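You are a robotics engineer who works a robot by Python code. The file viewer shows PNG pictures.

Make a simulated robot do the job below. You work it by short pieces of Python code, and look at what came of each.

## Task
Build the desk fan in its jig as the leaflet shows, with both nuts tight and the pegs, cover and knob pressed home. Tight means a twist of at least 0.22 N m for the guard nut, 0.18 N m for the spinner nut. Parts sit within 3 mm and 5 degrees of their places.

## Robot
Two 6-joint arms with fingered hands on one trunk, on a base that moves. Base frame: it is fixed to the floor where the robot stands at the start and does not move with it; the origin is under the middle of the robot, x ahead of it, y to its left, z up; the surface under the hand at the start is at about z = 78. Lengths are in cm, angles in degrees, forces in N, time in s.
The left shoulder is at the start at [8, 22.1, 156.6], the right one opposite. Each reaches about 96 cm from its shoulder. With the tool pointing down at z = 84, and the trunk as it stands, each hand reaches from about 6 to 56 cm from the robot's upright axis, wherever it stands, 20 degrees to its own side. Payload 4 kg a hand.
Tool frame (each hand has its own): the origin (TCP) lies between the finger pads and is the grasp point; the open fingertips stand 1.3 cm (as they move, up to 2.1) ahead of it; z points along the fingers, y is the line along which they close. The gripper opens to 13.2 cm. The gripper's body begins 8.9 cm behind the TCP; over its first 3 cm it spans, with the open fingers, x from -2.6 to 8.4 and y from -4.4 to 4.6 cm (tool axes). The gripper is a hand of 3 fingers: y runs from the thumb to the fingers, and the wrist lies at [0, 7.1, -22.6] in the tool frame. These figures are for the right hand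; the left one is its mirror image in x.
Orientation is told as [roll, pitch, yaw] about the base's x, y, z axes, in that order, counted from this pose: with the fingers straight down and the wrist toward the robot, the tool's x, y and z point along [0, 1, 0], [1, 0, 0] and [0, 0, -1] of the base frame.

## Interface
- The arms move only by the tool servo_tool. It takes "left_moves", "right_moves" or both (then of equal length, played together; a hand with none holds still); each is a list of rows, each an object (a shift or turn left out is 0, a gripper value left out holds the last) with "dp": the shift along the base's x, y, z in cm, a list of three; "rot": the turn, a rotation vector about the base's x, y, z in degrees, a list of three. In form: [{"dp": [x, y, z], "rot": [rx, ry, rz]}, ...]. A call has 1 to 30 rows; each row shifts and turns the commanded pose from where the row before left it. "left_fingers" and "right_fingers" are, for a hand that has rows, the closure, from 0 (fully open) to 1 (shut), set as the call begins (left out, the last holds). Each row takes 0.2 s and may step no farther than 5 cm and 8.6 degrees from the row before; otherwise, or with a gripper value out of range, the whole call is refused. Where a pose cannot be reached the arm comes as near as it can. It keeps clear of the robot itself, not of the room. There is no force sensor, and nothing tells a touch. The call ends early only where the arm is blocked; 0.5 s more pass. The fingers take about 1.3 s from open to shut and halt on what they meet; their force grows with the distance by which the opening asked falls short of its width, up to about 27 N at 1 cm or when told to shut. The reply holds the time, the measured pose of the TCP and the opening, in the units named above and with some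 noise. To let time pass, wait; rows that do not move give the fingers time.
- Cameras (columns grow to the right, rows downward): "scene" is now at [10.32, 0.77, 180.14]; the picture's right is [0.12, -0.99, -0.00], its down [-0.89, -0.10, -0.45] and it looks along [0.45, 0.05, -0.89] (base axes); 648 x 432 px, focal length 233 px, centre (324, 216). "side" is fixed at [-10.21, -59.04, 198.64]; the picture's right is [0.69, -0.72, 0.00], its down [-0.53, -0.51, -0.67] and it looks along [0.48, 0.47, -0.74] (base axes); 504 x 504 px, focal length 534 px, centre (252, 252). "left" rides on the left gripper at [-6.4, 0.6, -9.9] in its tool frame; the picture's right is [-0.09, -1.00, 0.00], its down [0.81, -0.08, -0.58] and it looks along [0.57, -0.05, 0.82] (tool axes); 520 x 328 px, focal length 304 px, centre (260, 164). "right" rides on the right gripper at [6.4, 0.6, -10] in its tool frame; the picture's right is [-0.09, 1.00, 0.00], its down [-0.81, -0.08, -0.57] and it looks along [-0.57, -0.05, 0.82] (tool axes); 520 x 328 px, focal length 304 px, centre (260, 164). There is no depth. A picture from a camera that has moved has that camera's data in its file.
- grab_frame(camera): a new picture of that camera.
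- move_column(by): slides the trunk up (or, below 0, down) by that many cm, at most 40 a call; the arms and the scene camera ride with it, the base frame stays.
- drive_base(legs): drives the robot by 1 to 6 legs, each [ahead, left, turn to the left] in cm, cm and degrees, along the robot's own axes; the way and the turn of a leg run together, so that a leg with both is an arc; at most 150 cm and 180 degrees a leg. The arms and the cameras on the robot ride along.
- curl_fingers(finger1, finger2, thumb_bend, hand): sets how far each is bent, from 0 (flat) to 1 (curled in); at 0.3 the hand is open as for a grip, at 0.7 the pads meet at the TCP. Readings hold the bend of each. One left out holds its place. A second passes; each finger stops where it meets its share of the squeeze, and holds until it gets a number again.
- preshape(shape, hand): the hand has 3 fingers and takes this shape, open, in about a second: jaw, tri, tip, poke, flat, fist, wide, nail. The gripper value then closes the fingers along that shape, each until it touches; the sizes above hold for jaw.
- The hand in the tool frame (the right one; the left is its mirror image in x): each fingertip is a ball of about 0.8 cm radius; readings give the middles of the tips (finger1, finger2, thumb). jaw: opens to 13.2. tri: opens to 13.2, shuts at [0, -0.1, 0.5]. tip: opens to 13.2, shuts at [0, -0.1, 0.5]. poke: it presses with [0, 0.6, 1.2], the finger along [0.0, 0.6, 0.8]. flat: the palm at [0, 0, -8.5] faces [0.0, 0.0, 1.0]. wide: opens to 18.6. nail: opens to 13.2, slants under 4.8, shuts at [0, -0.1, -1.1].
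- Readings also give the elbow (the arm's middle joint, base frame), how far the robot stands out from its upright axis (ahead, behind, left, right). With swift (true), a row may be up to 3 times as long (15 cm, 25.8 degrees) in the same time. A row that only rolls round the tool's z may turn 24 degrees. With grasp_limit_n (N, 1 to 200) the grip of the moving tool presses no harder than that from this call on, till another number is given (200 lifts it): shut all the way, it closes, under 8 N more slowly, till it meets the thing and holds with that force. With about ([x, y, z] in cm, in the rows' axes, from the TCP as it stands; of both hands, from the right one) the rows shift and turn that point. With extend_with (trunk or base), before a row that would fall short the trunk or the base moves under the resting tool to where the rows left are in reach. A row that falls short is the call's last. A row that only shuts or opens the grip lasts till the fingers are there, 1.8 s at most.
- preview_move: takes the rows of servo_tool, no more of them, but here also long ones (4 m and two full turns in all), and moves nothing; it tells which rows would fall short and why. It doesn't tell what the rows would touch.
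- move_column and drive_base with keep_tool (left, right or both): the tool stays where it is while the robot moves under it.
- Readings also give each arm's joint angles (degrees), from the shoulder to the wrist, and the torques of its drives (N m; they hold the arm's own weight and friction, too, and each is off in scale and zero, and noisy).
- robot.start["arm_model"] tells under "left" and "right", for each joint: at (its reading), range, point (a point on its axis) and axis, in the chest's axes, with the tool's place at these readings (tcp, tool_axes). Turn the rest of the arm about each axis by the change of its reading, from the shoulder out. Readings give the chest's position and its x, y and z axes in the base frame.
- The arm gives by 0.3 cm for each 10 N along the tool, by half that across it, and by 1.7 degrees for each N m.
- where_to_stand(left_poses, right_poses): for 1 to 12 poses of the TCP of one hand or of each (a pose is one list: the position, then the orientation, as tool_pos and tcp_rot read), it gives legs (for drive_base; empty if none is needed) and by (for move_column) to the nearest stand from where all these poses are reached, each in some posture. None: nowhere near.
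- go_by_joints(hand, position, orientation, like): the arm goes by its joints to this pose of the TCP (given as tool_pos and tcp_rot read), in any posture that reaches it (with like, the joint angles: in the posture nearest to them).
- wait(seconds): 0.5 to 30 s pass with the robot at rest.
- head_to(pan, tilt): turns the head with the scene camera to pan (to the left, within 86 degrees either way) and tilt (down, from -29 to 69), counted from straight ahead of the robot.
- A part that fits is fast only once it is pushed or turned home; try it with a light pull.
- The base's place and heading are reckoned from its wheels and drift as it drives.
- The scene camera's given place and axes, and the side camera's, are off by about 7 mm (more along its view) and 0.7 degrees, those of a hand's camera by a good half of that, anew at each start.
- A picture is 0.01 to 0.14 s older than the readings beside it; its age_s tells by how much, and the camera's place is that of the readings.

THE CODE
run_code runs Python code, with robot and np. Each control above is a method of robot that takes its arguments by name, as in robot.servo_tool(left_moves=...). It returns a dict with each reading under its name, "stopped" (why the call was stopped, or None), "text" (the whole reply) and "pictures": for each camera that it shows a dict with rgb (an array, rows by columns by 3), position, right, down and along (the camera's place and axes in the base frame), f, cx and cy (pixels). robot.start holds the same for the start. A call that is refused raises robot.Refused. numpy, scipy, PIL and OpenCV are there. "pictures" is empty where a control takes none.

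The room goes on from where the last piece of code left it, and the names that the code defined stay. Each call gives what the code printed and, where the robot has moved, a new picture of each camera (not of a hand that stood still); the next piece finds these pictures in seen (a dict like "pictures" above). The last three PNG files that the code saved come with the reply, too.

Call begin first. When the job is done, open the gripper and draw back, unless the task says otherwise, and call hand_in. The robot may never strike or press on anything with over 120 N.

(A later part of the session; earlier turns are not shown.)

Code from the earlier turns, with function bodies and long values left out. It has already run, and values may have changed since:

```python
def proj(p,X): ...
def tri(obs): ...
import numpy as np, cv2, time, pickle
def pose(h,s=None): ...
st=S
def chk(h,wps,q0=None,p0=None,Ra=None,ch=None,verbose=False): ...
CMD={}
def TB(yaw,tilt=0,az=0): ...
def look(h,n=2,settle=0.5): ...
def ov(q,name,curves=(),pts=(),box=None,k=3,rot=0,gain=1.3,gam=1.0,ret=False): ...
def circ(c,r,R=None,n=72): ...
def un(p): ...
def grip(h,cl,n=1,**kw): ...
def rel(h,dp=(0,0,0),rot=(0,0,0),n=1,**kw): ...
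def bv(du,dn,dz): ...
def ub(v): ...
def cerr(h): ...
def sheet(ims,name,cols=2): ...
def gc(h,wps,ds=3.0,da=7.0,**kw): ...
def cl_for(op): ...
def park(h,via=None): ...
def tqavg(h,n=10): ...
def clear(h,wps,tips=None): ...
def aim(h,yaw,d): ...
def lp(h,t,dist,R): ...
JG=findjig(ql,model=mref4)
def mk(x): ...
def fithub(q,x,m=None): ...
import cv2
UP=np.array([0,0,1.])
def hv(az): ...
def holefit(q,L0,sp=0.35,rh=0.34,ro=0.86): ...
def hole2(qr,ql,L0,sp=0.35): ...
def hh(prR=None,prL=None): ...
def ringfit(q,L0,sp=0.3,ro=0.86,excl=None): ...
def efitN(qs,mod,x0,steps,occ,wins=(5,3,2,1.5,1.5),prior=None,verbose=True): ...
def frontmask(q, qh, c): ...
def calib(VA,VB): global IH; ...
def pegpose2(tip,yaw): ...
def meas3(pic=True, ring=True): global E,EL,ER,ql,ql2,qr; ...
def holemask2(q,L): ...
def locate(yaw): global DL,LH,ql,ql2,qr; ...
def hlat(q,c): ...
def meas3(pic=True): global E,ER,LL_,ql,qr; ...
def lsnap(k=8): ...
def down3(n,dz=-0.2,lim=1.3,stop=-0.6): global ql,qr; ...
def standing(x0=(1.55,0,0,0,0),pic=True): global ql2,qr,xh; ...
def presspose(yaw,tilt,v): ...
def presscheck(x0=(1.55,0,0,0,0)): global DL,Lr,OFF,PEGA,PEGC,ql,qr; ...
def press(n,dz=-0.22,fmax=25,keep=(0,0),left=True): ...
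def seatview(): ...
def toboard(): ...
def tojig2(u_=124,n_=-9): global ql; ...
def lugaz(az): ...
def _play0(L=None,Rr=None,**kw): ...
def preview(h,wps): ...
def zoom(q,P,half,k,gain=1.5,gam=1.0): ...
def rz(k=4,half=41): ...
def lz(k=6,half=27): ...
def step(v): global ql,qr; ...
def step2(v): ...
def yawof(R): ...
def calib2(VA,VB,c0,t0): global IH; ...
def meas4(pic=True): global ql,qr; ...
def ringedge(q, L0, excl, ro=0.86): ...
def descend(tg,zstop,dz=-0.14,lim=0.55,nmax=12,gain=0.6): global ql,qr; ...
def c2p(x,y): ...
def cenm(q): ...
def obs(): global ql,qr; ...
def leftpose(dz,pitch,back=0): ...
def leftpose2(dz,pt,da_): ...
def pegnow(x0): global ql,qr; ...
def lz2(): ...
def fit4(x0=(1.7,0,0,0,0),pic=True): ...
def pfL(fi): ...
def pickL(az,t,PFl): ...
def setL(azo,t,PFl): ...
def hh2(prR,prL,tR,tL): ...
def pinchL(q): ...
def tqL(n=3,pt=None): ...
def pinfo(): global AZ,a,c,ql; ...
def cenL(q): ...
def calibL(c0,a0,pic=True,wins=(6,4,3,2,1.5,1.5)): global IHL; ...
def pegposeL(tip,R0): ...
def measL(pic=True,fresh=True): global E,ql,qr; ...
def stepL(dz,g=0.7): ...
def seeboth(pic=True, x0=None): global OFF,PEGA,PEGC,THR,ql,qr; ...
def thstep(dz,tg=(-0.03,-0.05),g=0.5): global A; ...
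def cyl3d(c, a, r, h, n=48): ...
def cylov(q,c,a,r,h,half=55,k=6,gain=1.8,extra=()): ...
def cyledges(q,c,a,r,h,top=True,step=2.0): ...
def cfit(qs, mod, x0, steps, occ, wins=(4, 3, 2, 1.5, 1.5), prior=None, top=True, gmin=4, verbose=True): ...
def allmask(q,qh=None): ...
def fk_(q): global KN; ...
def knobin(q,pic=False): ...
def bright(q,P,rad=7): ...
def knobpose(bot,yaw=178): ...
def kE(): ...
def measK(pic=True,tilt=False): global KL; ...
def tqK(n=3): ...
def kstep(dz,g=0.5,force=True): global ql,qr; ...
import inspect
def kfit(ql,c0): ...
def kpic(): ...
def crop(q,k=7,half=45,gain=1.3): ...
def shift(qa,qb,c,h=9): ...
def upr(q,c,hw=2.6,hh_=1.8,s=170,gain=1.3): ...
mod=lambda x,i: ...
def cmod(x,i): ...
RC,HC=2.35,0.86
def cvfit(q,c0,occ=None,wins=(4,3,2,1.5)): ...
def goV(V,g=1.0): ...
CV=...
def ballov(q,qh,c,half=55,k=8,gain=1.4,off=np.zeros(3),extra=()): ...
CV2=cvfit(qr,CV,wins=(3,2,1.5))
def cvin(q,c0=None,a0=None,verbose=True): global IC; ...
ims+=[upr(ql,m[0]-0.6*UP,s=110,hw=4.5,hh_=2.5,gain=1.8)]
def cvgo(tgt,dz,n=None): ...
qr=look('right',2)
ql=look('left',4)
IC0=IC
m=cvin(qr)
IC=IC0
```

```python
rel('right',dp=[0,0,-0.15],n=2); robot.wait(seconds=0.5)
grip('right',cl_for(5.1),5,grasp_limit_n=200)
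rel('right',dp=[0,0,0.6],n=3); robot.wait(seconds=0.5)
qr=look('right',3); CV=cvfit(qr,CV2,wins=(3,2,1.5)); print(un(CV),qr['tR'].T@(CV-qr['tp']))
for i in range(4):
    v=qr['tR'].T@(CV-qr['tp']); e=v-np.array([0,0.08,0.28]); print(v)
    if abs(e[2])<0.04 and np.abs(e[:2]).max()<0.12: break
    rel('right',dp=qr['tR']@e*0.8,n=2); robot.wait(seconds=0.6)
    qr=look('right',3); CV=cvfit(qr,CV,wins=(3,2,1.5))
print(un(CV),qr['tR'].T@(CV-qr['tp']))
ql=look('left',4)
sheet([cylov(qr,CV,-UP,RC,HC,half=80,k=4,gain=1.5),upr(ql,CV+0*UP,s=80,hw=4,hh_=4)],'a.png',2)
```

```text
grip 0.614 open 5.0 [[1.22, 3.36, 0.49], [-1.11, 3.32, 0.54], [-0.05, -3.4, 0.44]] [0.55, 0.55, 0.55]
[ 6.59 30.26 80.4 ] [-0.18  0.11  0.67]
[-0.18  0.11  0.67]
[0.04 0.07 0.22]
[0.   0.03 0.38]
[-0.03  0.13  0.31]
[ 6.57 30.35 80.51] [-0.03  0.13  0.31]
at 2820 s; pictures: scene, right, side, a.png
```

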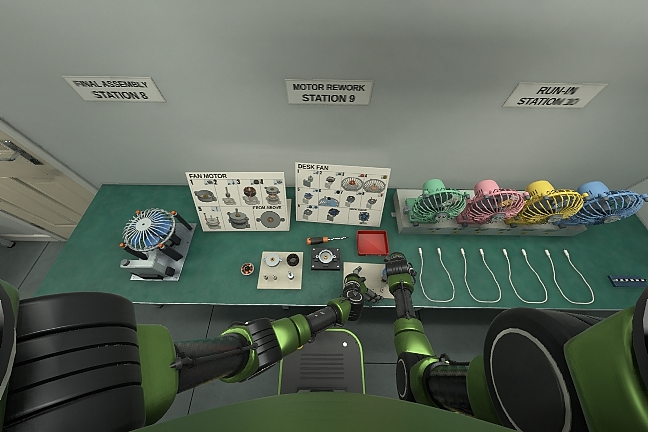

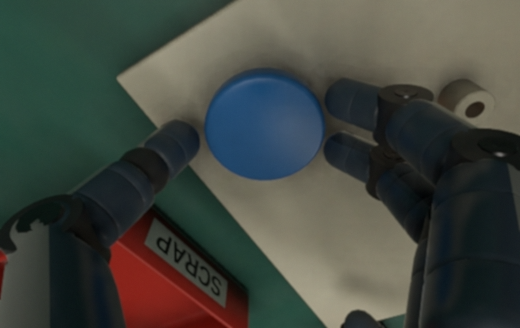

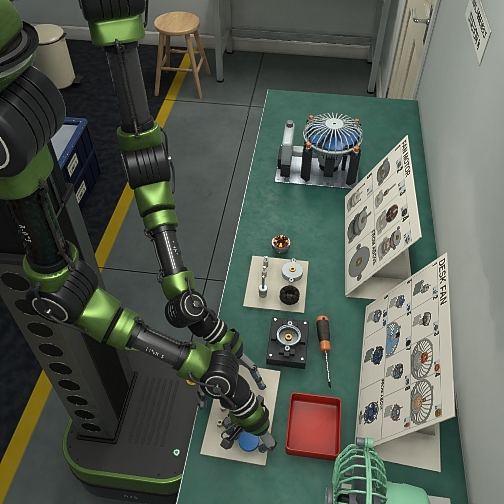

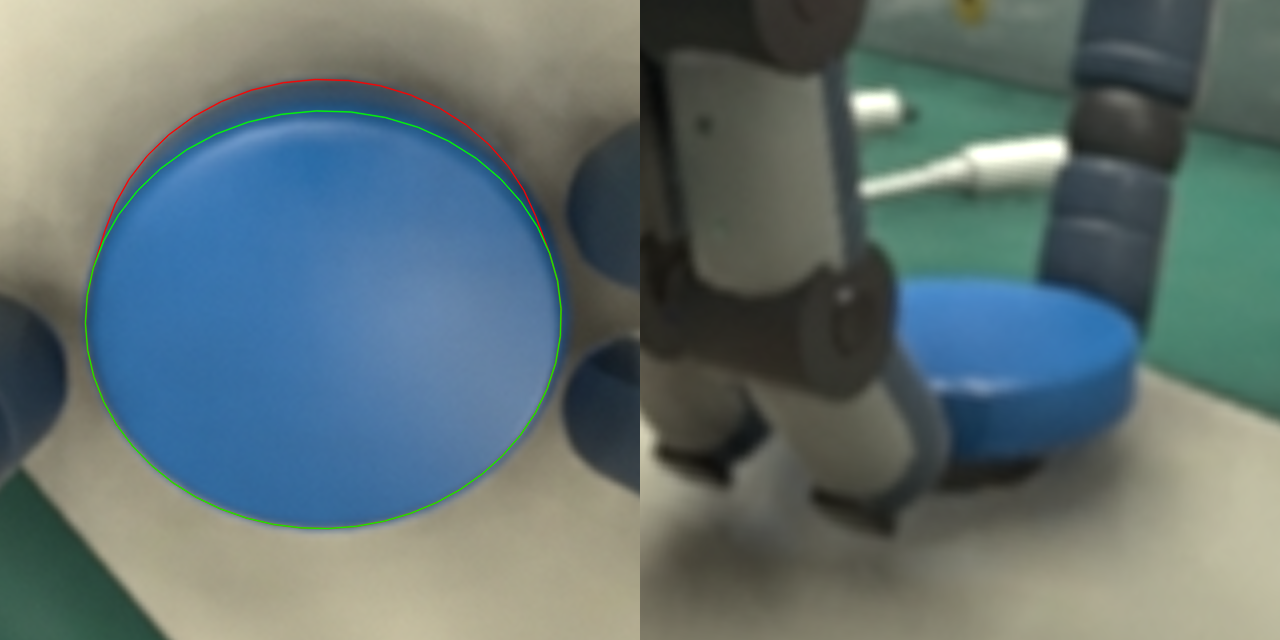

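```python
grip('right',1.0,12,grasp_limit_n=7)
qr=look('right',3); m=cvin(qr,np.array([-0.05,0.1,0.3]),np.array([0,0,1.]))
for dz in (0.4,0.8,1.6):
    rel('right',dp=[0,0,dz],n=3); robot.wait(seconds=0.5)
    qr=look('right',2); m=cvin(qr); print(st['right_opening'])
rel('right',dp=[0,0,4.1],n=6); robot.wait(seconds=2)
qr=look('right',2); m=cvin(qr); ql=look('left',6); print(un(ql['position']),un(m[0]))
sheet([upr(ql,m[0]-0.6*UP,s=110,hw=4.5,hh_=2.5),cylov(qr,*m,half=70,k=4,gain=1.5)],'a.png',2)
```

```text
grip 1.0 open 4.21 [[1.23, 2.91, 0.55], [-1.14, 2.84, 0.48], [-0.01, -2.86, 0.5]] [0.57, 0.57, 0.57]
in hand [-0.03  0.11  0.28] [-1.27  1.32]
in hand [-0.04  0.09  0.31] [-1.87  2.05]
4.21
in hand [-0.04  0.09  0.29] [-1.51  2.32]
4.21
in hand [0.   0.13 0.19] [0.03 1.23]
4.21
in hand [0.03 0.16 0.11] [ 0.78 -0.72]
[25.79 19.27 86.58] [ 6.55 30.21 87.52]
at 2833 s; pictures: scene, right, side, a.png
```

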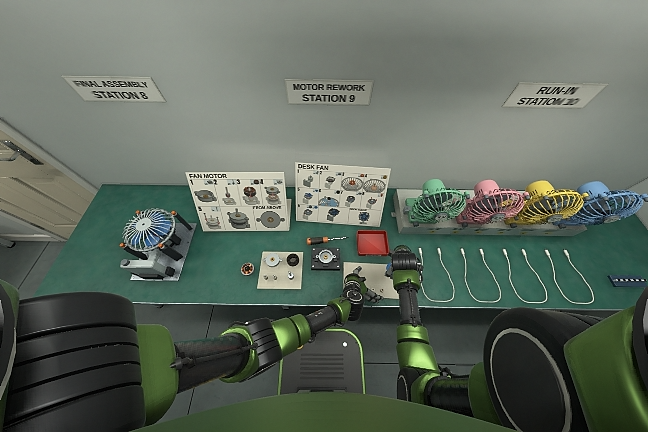

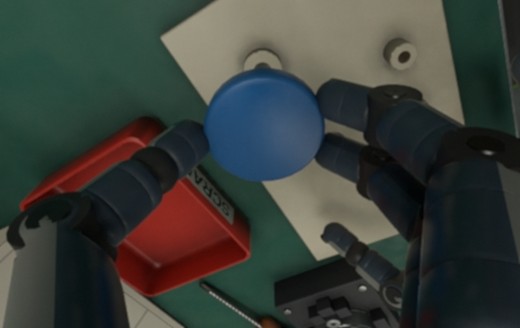

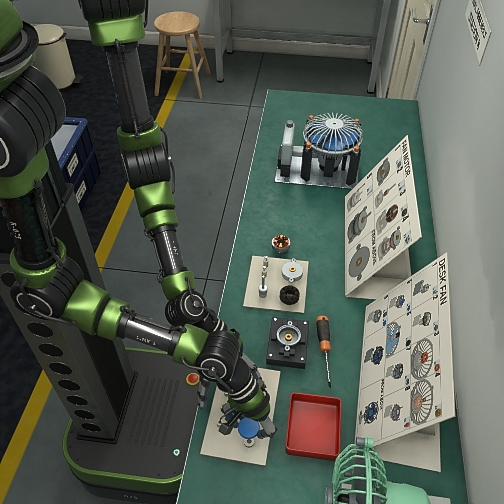

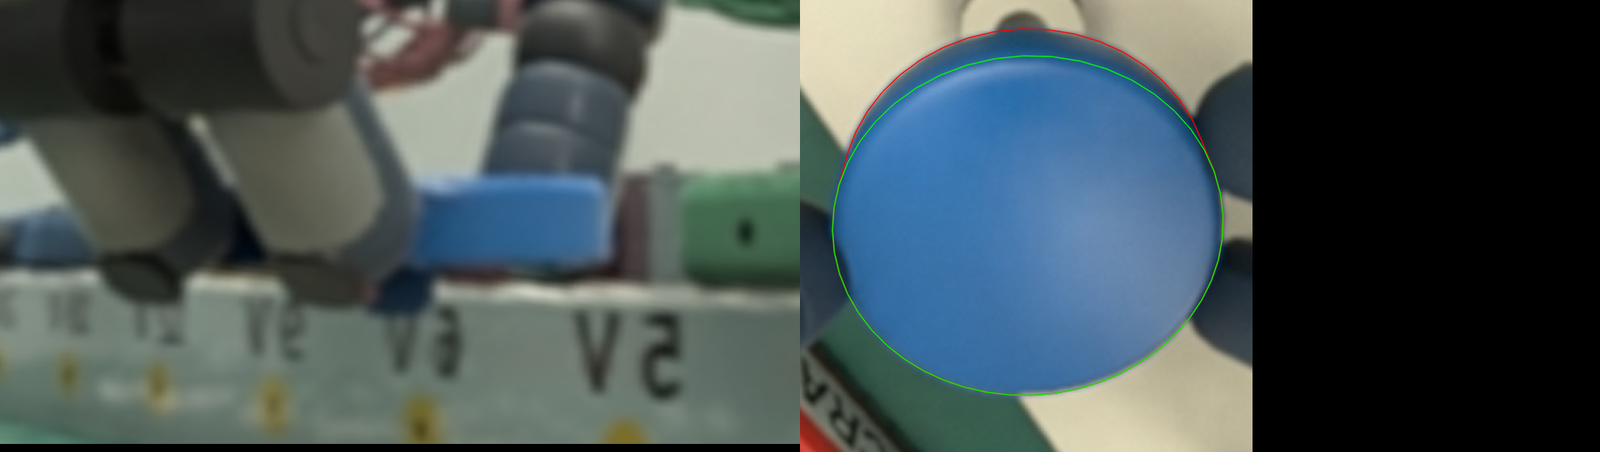

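```python
def bluec(q):
    a=np.asarray(q['rgb']).astype(float); m_=(a[...,2]>a[...,0]*1.6+8)&(a[...,2]>a[...,1]*1.25)&(a[...,2]>55); m_[:50]=0; m_[200:]=0; m_[:,:190]=0; m_[:,340:]=0
    ys,xs=np.nonzero(m_); return len(xs),round(xs.mean(),2),round(ys.mean(),2)
print(bluec(qr)); robot.wait(seconds=6); qr=look('right',3); print(bluec(qr),st['right_opening'])
p,R=CMD['left']
gc('left',[(p+bv(2,-1,5),R),(p+bv(10,-4,17),R)])
park('left',[(p+bv(25,-2,25),aim('left',-140,bv(-0.9,0.55,-1.05)))])
p,R=CMD['right']
park('right',[(p+[0,0,12],R)])
qr=look('right',3); print(bluec(qr),st['right_opening'],un(pose('right')[0]))
```

```text
(9348, np.float64(259.48), np.float64(123.86))
(9308, np.float64(258.2), np.float64(124.67)) 4.29
(4918, np.float64(256.46), np.float64(128.11)) 4.29 [ 10.35  32.64 109.97]
at 2847 s; pictures: scene, right, left, side
```

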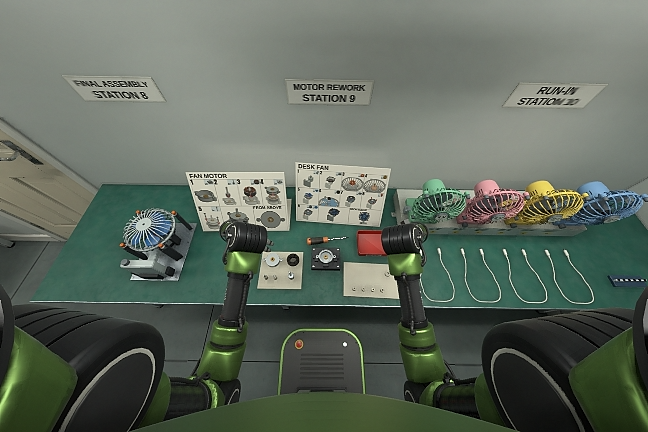

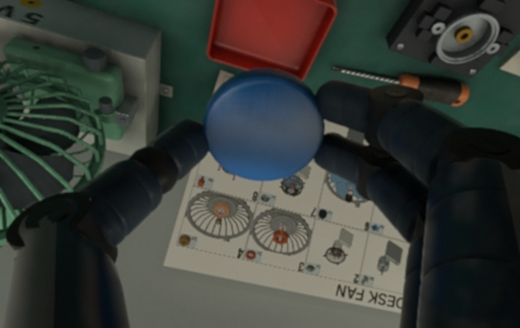

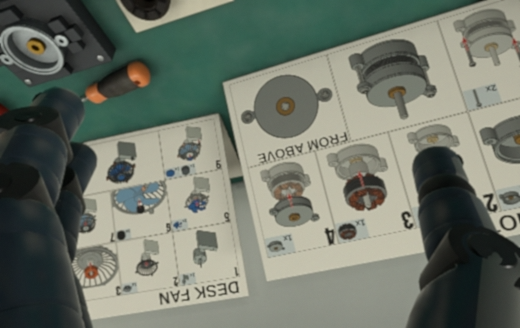

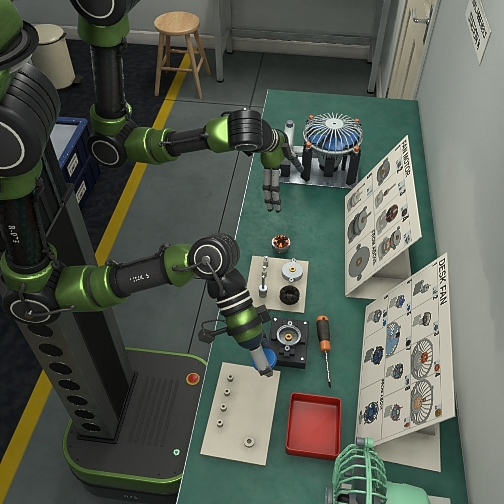

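```python
tojig2(114,-9)
qr=look('right',2); m=cvin(qr); print(st['right_opening'])
print(un(JG))
```

```text
base u,n [114.61  -8.72] -54.2
(np.float64(0.0), np.float64(20.4), array([ -23.,   -6.,    0.,  120.,  -23.,  -88., -123.])) 11.9 16.2
n [823] mad 0.2 guard [109.71  43.11  92.07] -8.055245407543342
[array([117.54,  50.77,  92.32]), array([117.37,  35.28,  92.32]), array([101.88,  35.46,  92.32]), array([102.06,  50.94,  92.32])]
in hand [0.   0.08 0.18] [-0.04  0.59]
4.19
[109.71  43.11  88.75]
at 2856 s; pictures: scene, right, left, side, a.png
```

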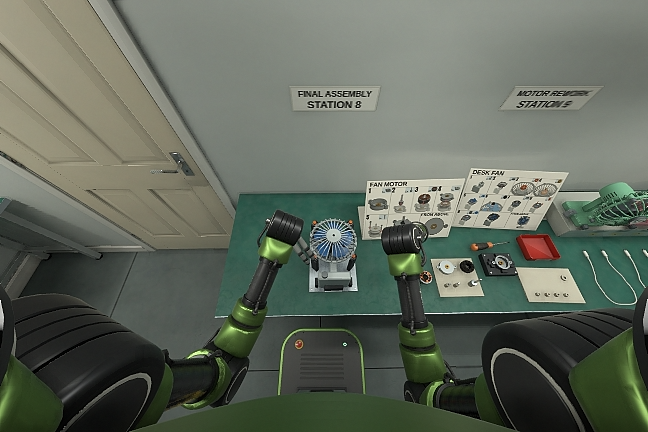

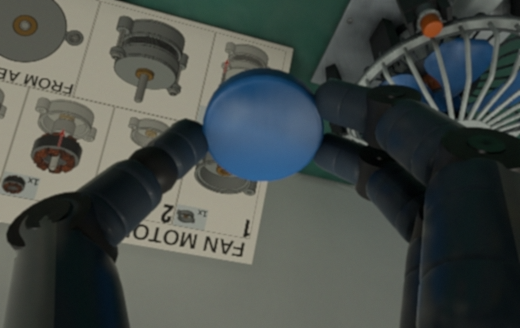

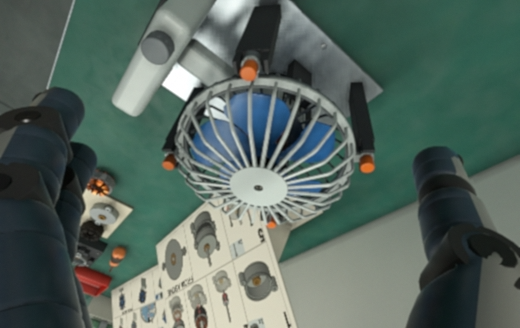

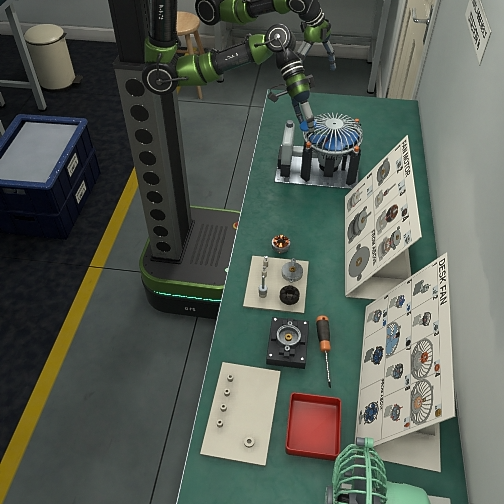

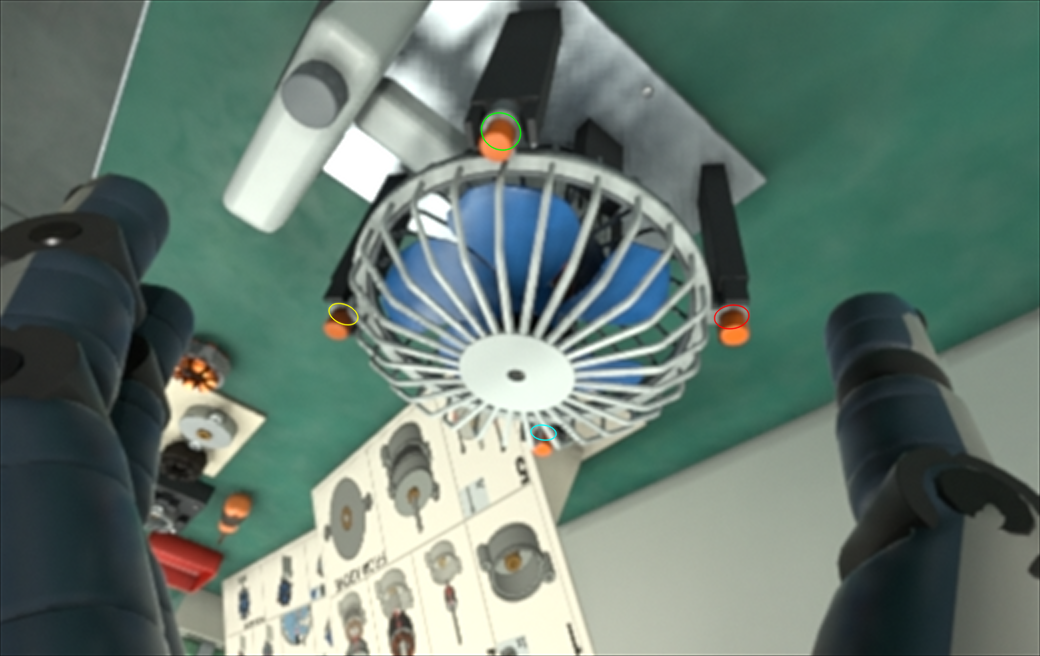

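```python
H0=np.r_[JG[:2],96.8]
for yaw in (150,160,170,178,186):
    print('R',yaw,chk('right',[(H0+[0,0,12],TB(165)),(H0+[0,0,6],TB(yaw)),(H0+[0,0,1],TB(yaw))]))
for yaw in (-130,-145,-160):
  for az,el,dist in ((172,12,21),(160,12,21),(185,12,21),(172,6,21)):
    d=hv(az)*np.cos(np.radians(el))-UP*np.sin(np.radians(el))
    R=aim('left',yaw,d); p=lp('left',H0+[0,0,0.8],dist,R)
    w=[(p+[0,0,5]-hv(az)*5,R),(p,R)]
    print(yaw,az,el,dist,un(p),chk('left',w),clear('left',w))
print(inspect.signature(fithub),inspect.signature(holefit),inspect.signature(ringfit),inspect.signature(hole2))
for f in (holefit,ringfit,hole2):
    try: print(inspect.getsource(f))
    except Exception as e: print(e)
```

```text
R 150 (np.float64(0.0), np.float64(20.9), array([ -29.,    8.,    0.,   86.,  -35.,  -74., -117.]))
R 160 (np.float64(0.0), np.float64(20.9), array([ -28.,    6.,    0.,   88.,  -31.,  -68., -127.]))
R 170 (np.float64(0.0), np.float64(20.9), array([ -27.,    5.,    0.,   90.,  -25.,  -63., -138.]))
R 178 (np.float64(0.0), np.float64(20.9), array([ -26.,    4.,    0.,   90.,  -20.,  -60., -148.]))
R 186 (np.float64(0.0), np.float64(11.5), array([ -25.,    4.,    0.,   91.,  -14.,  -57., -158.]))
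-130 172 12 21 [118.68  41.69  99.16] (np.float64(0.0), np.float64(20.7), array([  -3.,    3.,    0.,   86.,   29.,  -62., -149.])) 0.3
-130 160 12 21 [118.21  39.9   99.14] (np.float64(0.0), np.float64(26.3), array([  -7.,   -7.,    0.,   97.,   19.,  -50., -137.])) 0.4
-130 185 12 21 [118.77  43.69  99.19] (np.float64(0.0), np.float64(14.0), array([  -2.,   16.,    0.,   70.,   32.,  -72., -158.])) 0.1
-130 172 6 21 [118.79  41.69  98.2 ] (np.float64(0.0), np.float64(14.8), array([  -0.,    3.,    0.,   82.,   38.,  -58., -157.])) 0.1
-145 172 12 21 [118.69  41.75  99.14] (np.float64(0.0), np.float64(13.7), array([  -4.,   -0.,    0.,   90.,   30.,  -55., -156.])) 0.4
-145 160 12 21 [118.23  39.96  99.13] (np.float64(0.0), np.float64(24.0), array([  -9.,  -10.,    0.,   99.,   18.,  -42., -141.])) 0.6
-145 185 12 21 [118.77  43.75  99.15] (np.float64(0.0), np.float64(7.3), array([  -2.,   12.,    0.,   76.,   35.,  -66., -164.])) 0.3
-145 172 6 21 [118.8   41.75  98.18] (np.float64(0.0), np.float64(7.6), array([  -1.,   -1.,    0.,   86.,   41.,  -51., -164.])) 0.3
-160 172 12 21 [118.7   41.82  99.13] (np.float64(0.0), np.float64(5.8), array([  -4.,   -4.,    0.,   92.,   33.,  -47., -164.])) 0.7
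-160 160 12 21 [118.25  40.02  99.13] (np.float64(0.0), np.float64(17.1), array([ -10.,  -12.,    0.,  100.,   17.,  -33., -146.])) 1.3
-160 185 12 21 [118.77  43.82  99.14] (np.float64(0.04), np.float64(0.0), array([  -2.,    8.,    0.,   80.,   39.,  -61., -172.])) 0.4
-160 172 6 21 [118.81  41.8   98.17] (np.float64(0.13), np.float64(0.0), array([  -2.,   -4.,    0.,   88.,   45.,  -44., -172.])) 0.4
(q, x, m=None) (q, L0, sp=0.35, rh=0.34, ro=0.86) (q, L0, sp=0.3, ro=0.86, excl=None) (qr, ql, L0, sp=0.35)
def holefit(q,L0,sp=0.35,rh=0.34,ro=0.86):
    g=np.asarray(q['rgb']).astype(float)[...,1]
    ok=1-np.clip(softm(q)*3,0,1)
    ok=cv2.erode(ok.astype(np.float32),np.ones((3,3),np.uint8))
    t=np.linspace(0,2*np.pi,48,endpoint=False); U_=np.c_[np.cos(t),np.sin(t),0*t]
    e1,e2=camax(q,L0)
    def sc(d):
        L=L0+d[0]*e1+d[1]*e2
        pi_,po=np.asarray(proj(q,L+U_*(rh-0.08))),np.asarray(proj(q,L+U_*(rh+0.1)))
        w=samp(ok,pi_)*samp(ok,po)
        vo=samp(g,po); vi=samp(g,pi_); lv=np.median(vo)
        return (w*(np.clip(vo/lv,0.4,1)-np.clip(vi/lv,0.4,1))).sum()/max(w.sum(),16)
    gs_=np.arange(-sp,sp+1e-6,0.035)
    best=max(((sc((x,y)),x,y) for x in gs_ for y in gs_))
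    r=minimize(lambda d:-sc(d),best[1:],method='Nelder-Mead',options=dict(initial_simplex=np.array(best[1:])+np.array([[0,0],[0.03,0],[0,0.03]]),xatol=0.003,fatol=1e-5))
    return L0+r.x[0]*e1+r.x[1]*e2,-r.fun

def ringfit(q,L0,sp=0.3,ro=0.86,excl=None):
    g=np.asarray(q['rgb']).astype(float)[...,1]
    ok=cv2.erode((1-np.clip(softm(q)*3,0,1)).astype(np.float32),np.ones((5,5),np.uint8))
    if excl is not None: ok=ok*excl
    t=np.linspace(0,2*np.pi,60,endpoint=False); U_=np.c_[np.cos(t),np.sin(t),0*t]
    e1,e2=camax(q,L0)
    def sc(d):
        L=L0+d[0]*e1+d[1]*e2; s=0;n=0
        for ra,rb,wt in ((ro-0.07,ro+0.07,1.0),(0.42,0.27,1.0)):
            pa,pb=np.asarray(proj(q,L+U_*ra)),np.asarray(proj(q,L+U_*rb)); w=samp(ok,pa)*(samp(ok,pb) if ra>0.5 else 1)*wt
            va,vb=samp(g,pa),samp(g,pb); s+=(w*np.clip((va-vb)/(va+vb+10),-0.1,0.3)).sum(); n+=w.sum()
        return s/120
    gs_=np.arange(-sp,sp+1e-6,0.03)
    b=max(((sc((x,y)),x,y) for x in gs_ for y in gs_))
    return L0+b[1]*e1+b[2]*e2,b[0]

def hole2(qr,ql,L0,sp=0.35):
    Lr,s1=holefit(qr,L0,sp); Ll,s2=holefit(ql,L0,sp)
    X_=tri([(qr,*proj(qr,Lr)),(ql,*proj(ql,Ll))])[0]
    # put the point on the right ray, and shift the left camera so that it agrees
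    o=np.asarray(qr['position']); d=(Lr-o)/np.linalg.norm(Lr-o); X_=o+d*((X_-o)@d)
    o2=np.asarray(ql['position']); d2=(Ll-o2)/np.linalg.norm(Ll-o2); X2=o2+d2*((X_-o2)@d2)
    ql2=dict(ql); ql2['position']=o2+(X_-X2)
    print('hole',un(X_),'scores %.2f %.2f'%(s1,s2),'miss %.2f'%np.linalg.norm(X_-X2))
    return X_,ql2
at 2856 s; pictures: none, as the robot has not moved
```

```python
RH=TB(178)
az,el,dist=172,12,23
d=hv(az)*np.cos(np.radians(el))-UP*np.sin(np.radians(el))
Rl=aim('left',-150,d); pl=lp('left',H0+[0,0,0.9],dist,Rl)
w=[(pl+[0,0,5]-hv(az)*5,Rl),(pl,Rl)]
print(chk('left',w),clear('left',w),[un(pl+Rl@np.array(t)) for t in st['left_fingertips']])
gc('left',w)
wr=[(H0+bv(-6,-4,13),TB(168)),(H0+[0,0,10],RH)]
print(chk('right',wr),[hh(x,None) for x in wr],hh((H0+[0,0,1],RH),None))
gc('right',wr); robot.wait(seconds=0.5)
qr=look('right',4); ql=look('left',4); m=cvin(qr)
def hubov(q,H,half,k,gain=1.2,extra=()):
    cc=proj(q,H); return ov(q,'',curves=[circ(H,2.98),circ(H,0.41)]+list(extra),box=(int(cc[0])-half,int(cc[1])-half,int(cc[0])+half,int(cc[1])+half),k=k,gain=gain,ret=True)
sheet([hubov(qr,H0,60,6),hubov(ql,H0,60,6)],'a.png',2)
```

```text
(np.float64(0.0), np.float64(9.0), array([  -1.,   -2.,    0.,   92.,   33.,  -55., -161.])) 2.1 [array([120.16,  34.06, 100.1 ]), array([118.54,  34.56, 101.74]), array([121.34,  48.71,  97.77])]
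(np.float64(0.0), np.float64(18.9), array([ -26.,    6.,    0.,  104.,  -18.,  -74., -153.])) [13.3, 8.6] 6.2
in hand [0.01 0.08 0.22] [-0.49 -0.92]
at 2863 s; pictures: scene, right, left, side, a.png
```

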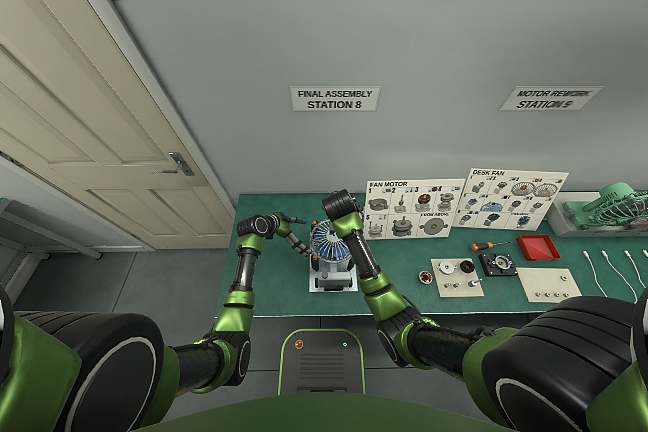

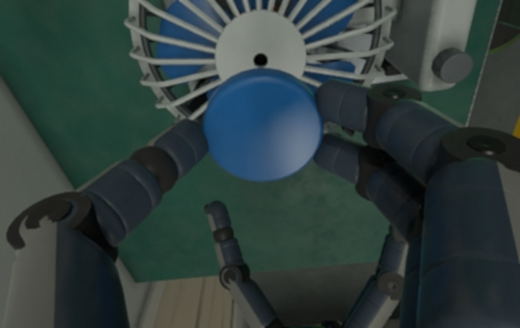

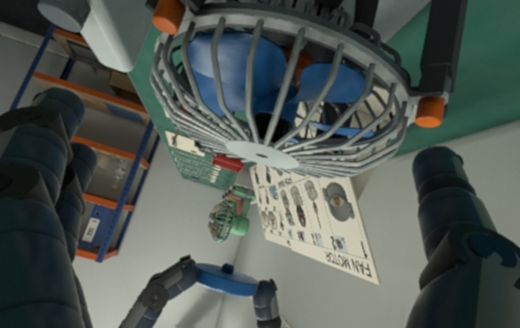

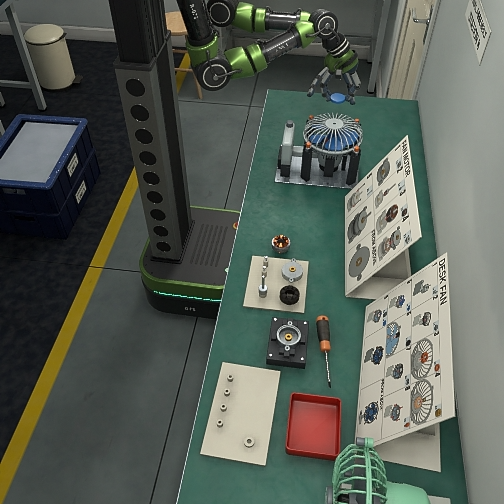

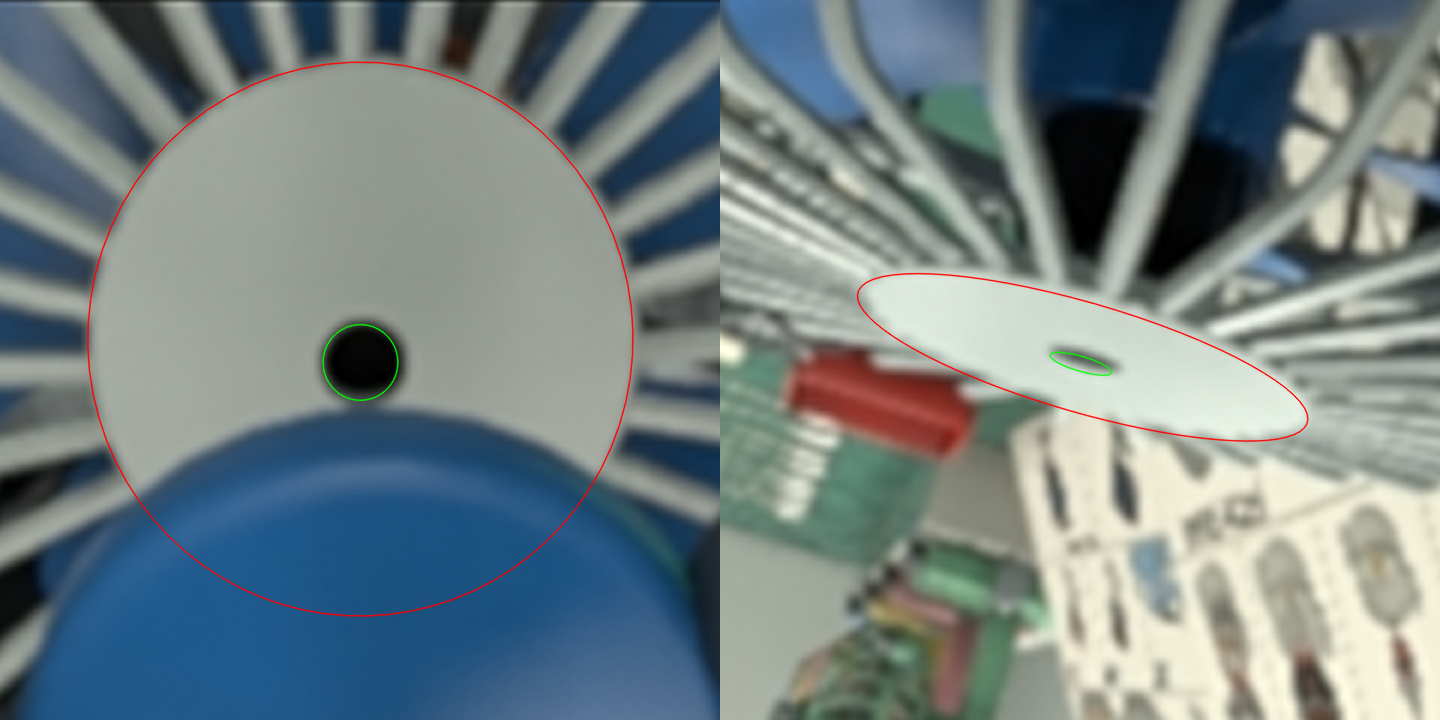

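```python
HR,s1=holefit(qr,H0,0.25,0.41); HLf,s2=holefit(ql,H0,0.25,0.41)
print(ub(HR-H0),s1,ub(HLf-H0),s2)
Hx,ql2=hole2(qr,ql,H0,0.25) if False else (None,None)
X_=tri([(qr,*proj(qr,HR)),(ql,*proj(ql,HLf))])[0]
o=np.asarray(qr['position']); d=(HR-o)/np.linalg.norm(HR-o); HR=o+d*((X_-o)@d)
o=np.asarray(ql['position']); d=(HLf-o)/np.linalg.norm(HLf-o); HL=o+d*((X_-o)@d)
print(un(HR),un(HL))
PL=0.55
def tipR():
    p,R=pose('right'); return p+R@(IC[0]+IC[1]*(HC+PL))
IC=(np.array([0.0,0.1,0.22]),np.array([0,0,1.]))
def down(h,g=1.0,n=None):
    d=HR+[0,0,h]-tipR(); d[:2]*=g
    rel('right',dp=d,n=n or max(2,int(np.ceil(np.linalg.norm(d)/1.2)))); robot.wait(seconds=0.5)
down(1.8)
qr=look('right',4); ql=look('left',6)
def both(pic=True,upd_=True):
    global IC,EL
    q2=dict(qr); q2['tp']=qr['tp']+(HL-HR)
    c=qr['tp']+qr['tR']@IC[0]
    ocl=frontmask(ql,q2,c+hv(172)*0.6)
    def m(x,i):
        a=np.array([x[3],x[4],1.0]); a/=np.linalg.norm(a)
        return (qr['tp']+qr['tR']@x[:3]+((HL-HR)+hlat(ql,HL)*x[5] if i==1 else 0),qr['tR']@a,RC,HC)
    x=cfit([qr,ql],m,np.r_[IC[0],IC[1][:2]/IC[1][2],0],[0.1,0.1,0.1,0.02,0.02,0.1],[allmask(qr,qr),ocl],wins=(3,2,1.5),top=False,verbose=False,prior=[0,0,0,0.5,0.5,0])
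    a=np.array([x[3],x[4],1.0]); a/=np.linalg.norm(a)
    if upd_: IC=(x[:3],a)
    mr,ml=m(x,0),m(x,1); tr=mr[0]+mr[1]*(HC+PL); tl=ml[0]+ml[1]*(HC+PL); EL=tl-HL
    print('in hand',x[:3],np.degrees(x[3:5]),'tip R',ub(tr-HR),'tip L',ub(tl-HL),'tilt',np.degrees(ub(mr[1])[:2]))
    i1=cylov(qr,*mr,half=82,k=4,gain=1.5,extra=[circ(HR,2.98)])
    i2=cylov(ql,*ml,half=55,k=6,gain=1.2,extra=[circ(HL,2.98),circ(HL,0.41),circ(tl,0.39)])
    i2=np.asarray(i2)[::-1,::-1].copy()
    if pic: sheet([i1,i2],'a.png',2)
    return i1,i2
both();
```

```text
[ 0.   -0.03 -0.  ] 0.5462904034299417 [ 0.02  0.03 -0.07] 0.22509283686662848
[109.73  43.08  96.73] [109.74  43.14  96.74]
in hand [-0.04  0.06  0.32] [-0.88 -0.06] tip R [0.19 0.14 1.86] tip L [ 0.16 -0.05  1.86] tilt [0.83 0.12]
at 2866 s; pictures: scene, right, side, a.png
```

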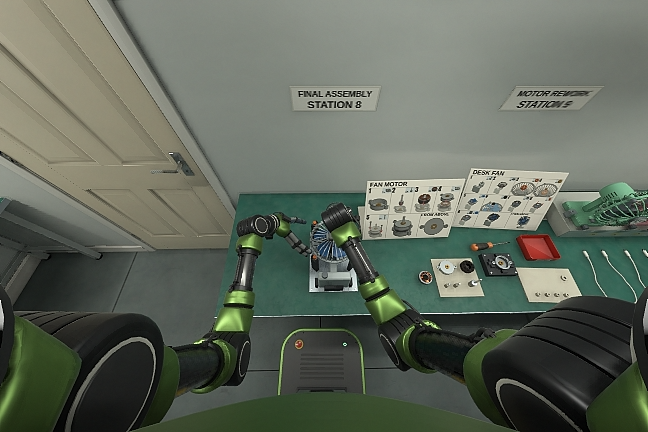

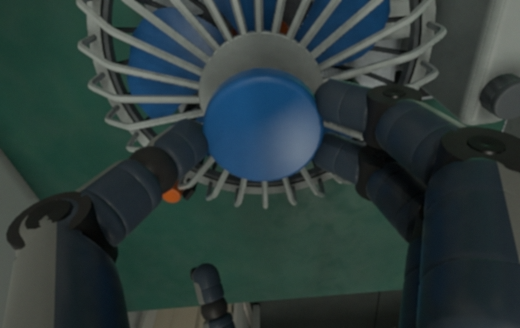

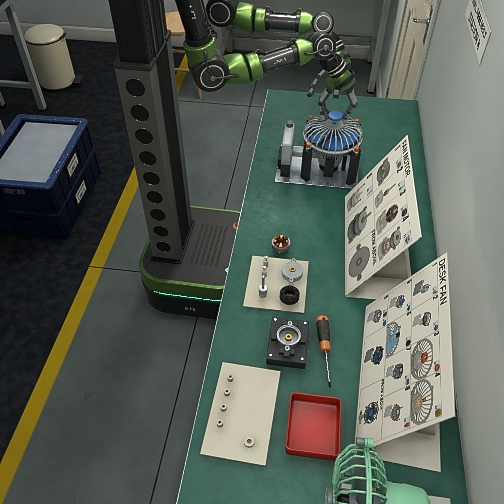

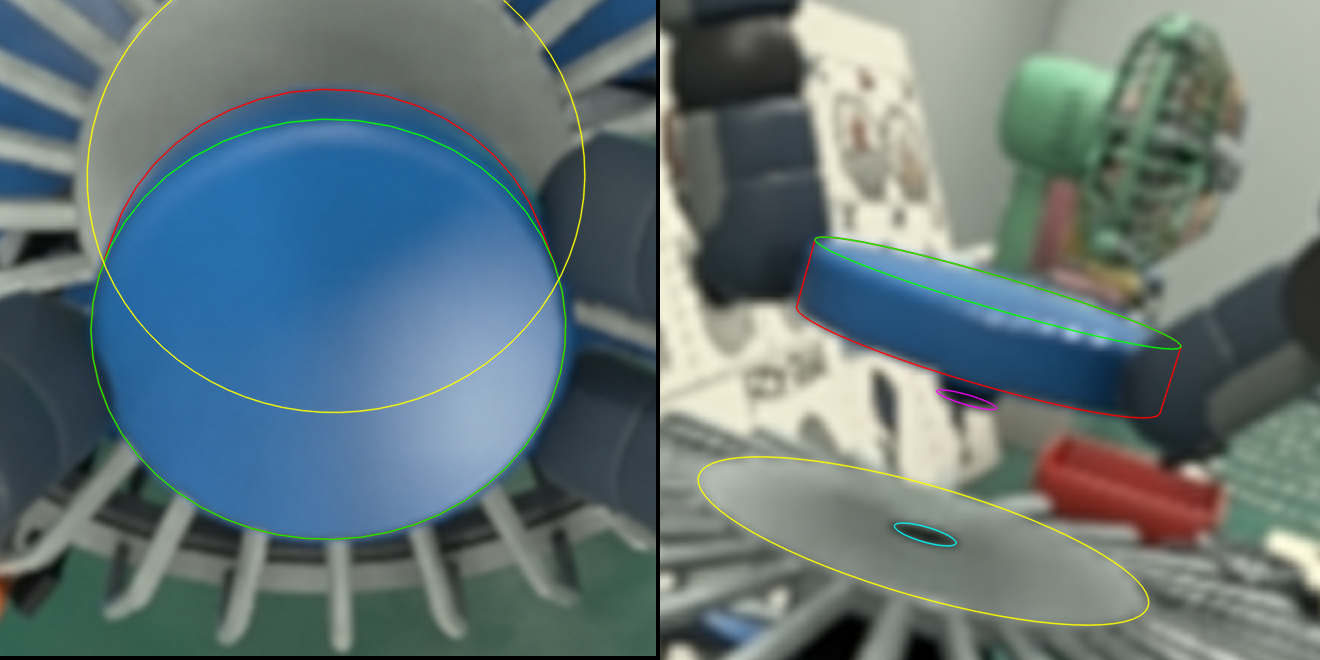

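```python
def polymask(q,P,dil=3):
    uv=np.asarray(proj(q,P)).astype(np.float32); mk=np.zeros((328,520),np.uint8); cv2.fillConvexPoly(mk,np.round(cv2.convexHull(uv)).astype(np.int32),1)
    return cv2.dilate(mk,np.ones((2*dil+1,2*dil+1),np.uint8))==0
def both(pic=True):
    global IC,EL,ER,ERz
    def cm(x):
        a=np.array([x[3],x[4],1.0]); a/=np.linalg.norm(a); return (qr['tp']+qr['tR']@x[:3],qr['tR']@a,RC,HC)
    am=allmask(qr,qr).astype(bool)
    x=cfit([qr],lambda x,i:cm(np.r_[x[:2],IC[0][2],x[2:4]]),np.r_[IC[0][:2],IC[1][:2]/IC[1][2]],[0.1,0.1,0.02,0.02],[am],wins=(3,2,1.5),top=False,verbose=False,prior=[0,0,30,30])
    mr=cm(np.r_[x[:2],IC[0][2],x[2:4]]); tr=mr[0]+mr[1]*(HC+PL)
    oc=am&polymask(qr,np.r_[cyl3d(*mr)],2)
    h=cfit([qr],lambda y,i:(HR+y,-UP,2.98,0.02),[0,0,0],[0.1,0.1,0.1],[oc],wins=(5,3,2,1.5),top=False,verbose=False,prior=[0,0,20])
    Hr=HR+h; ER=tr-Hr
    q2=dict(qr); q2['tp']=qr['tp']+(HL-HR); hl=hlat(ql,HL); c0=mr[0]+(HL-HR)
    ocl=frontmask(ql,q2,c0+hv(172)*0.6).astype(bool)
    def lm(y,i):
        a=mr[1]+hl*y[2]; a/=np.linalg.norm(a); return (c0+hl*y[0]+UP*y[1],a,RC,HC)
    y=cfit([ql],lm,[0,0,0],[0.1,0.1,0.02],[ocl],wins=(4,3,2,1.5),top=False,verbose=False,prior=[0,0,1])
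    ml=lm(y,0); tl=ml[0]+ml[1]*(HC+PL)
    oc=allmask(ql,q2).astype(bool)&polymask(ql,np.r_[cyl3d(*ml)],2)
    g=cfit([ql],lambda y,i:(HL+hl*y[0]+UP*y[1],-UP,2.98,0.02),[0,0],[0.1,0.1],[oc],wins=(2.5,2,1.5),top=False,verbose=False,prior=[2,2])
    Hl=HL+hl*g[0]+UP*g[1]; EL=tl-Hl
    print('hand',x[:2],'| R',ub(ER),'(plate',ub(h),') | L lat %.2f z %.2f tilt %.1f (plate %.2f %.2f)'%(EL@hl,EL[2],np.degrees(ml[1]@hl),g[0],g[1]))
    i1=cylov(qr,*mr,half=82,k=4,gain=1.5,extra=[circ(Hr,2.98)])
    i2=np.asarray(cylov(ql,*ml,half=55,k=6,gain=1.2,extra=[circ(Hl,2.98),circ(Hl,0.41),circ(tl,0.39)]))[::-1,::-1].copy()
    if pic: sheet([i1,i2],'a.png',2)
    return i1,i2
print(ub(hlat(ql,HL)))
IC=(np.array([-0.03,0.08,0.27]),np.array([-0.01,0,1.]))
both(False)
rel('right',dp=np.r_[-ER[:2],-1.1],n=4); robot.wait(seconds=0.6)
qr=look('right',4); ql=look('left',5); both();
```

```text
[0.14 0.99 0.  ]
hand [-0.02  0.07] | R [0.17 0.01 1.9 ] (plate [-0.01  0.12  0.  ] ) | L lat -0.10 z 1.86 tilt -0.1 (plate 0.02 -0.01)
hand [-0.02  0.06] | R [-0.04  0.16  0.61] (plate [-0.07  0.08  0.  ] ) | L lat -0.01 z 0.62 tilt -0.2 (plate 0.05 -0.01)
at 2869 s; pictures: scene, right, side, a.png
```

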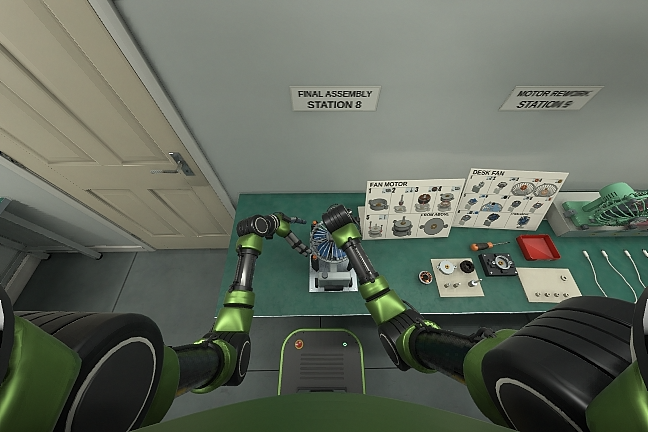

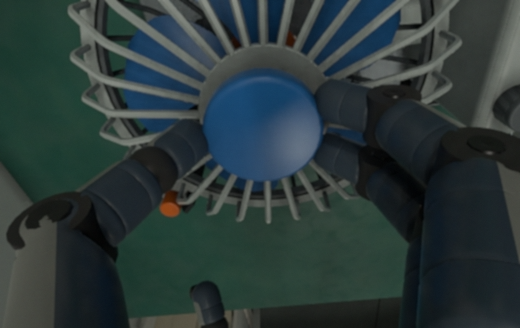

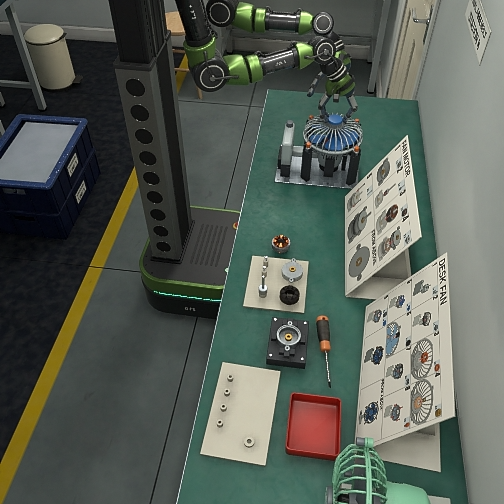

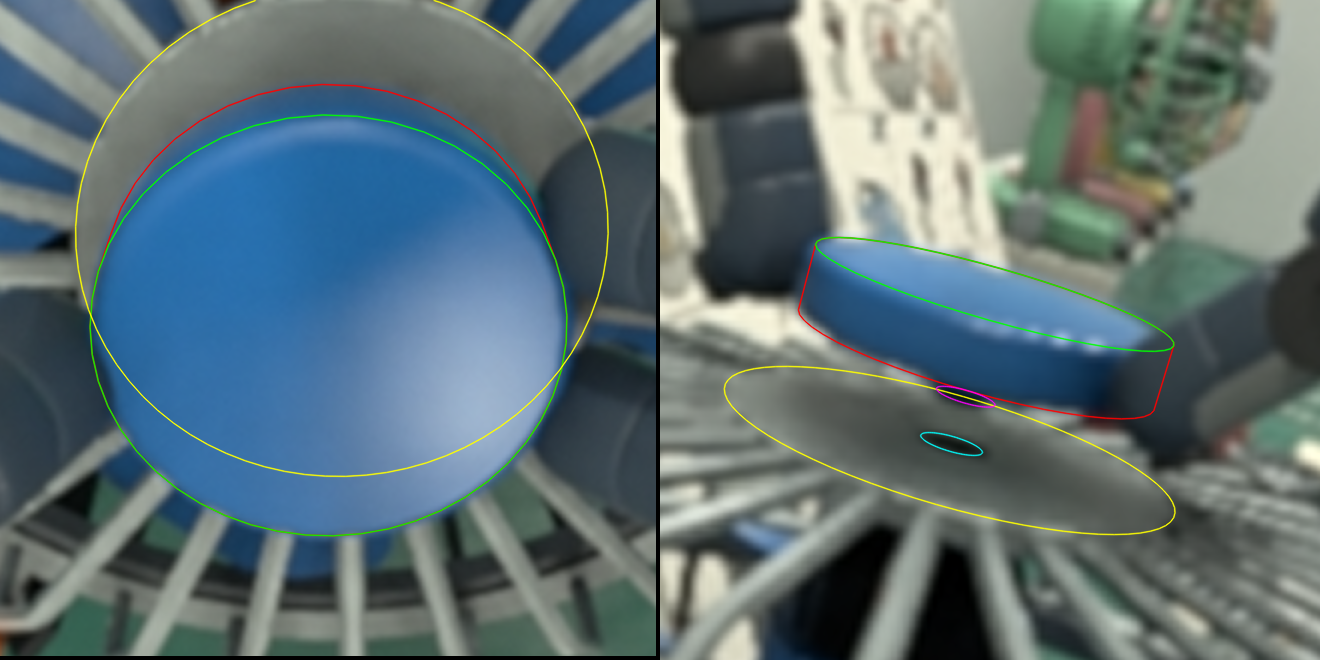

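```python
def cstep(dz,corr=True,du=0,dn=0):
    global qr,ql
    e=ub(ER); en=0.5*((e[1]-0.06)+EL@hlat(ql,HL))
    c=bv(np.clip(-0.6*e[0],-0.08,0.08)+du,np.clip(-0.6*en,-0.08,0.08)+dn,0) if corr else bv(du,dn,0)
    rel('right',dp=c+[0,0,dz],n=3); robot.wait(seconds=0.5)
    f=tqK(3); qr=look('right',3); ql=look('left',4); print('F',f[:3],'cerr',cerr('right')[:3],end=' ')
    i1,i2=both(False); ims.append(np.concatenate([cv2.resize(np.asarray(i1),(440,440)),cv2.resize(np.asarray(i2),(440,440))],0)); return f
ims=[]
t0=tqavg('right',4)
cstep(-0.25); cstep(-0.2)
sheet(ims,'a.png',3)
```

```text
F [0.  0.2 0.2] cerr [0.01 0.06 0.08] hand [-0.02  0.07] | R [0.01 0.06 0.43] (plate [-0.15  0.04  0.  ] ) | L lat -0.09 z 0.49 tilt 0.1 (plate 0.05 -0.03)
F [ 0.1  0.2 -0.1] cerr [ 0.    0.06 -0.14] hand [-0.02  0.1 ] | R [-0.07  0.04  0.12] (plate [-0.09  0.14  0.  ] ) | L lat -0.05 z 0.05 tilt 0.2 (plate -0.02 0.08)
at 2879 s; pictures: scene, right, side, a.png
```

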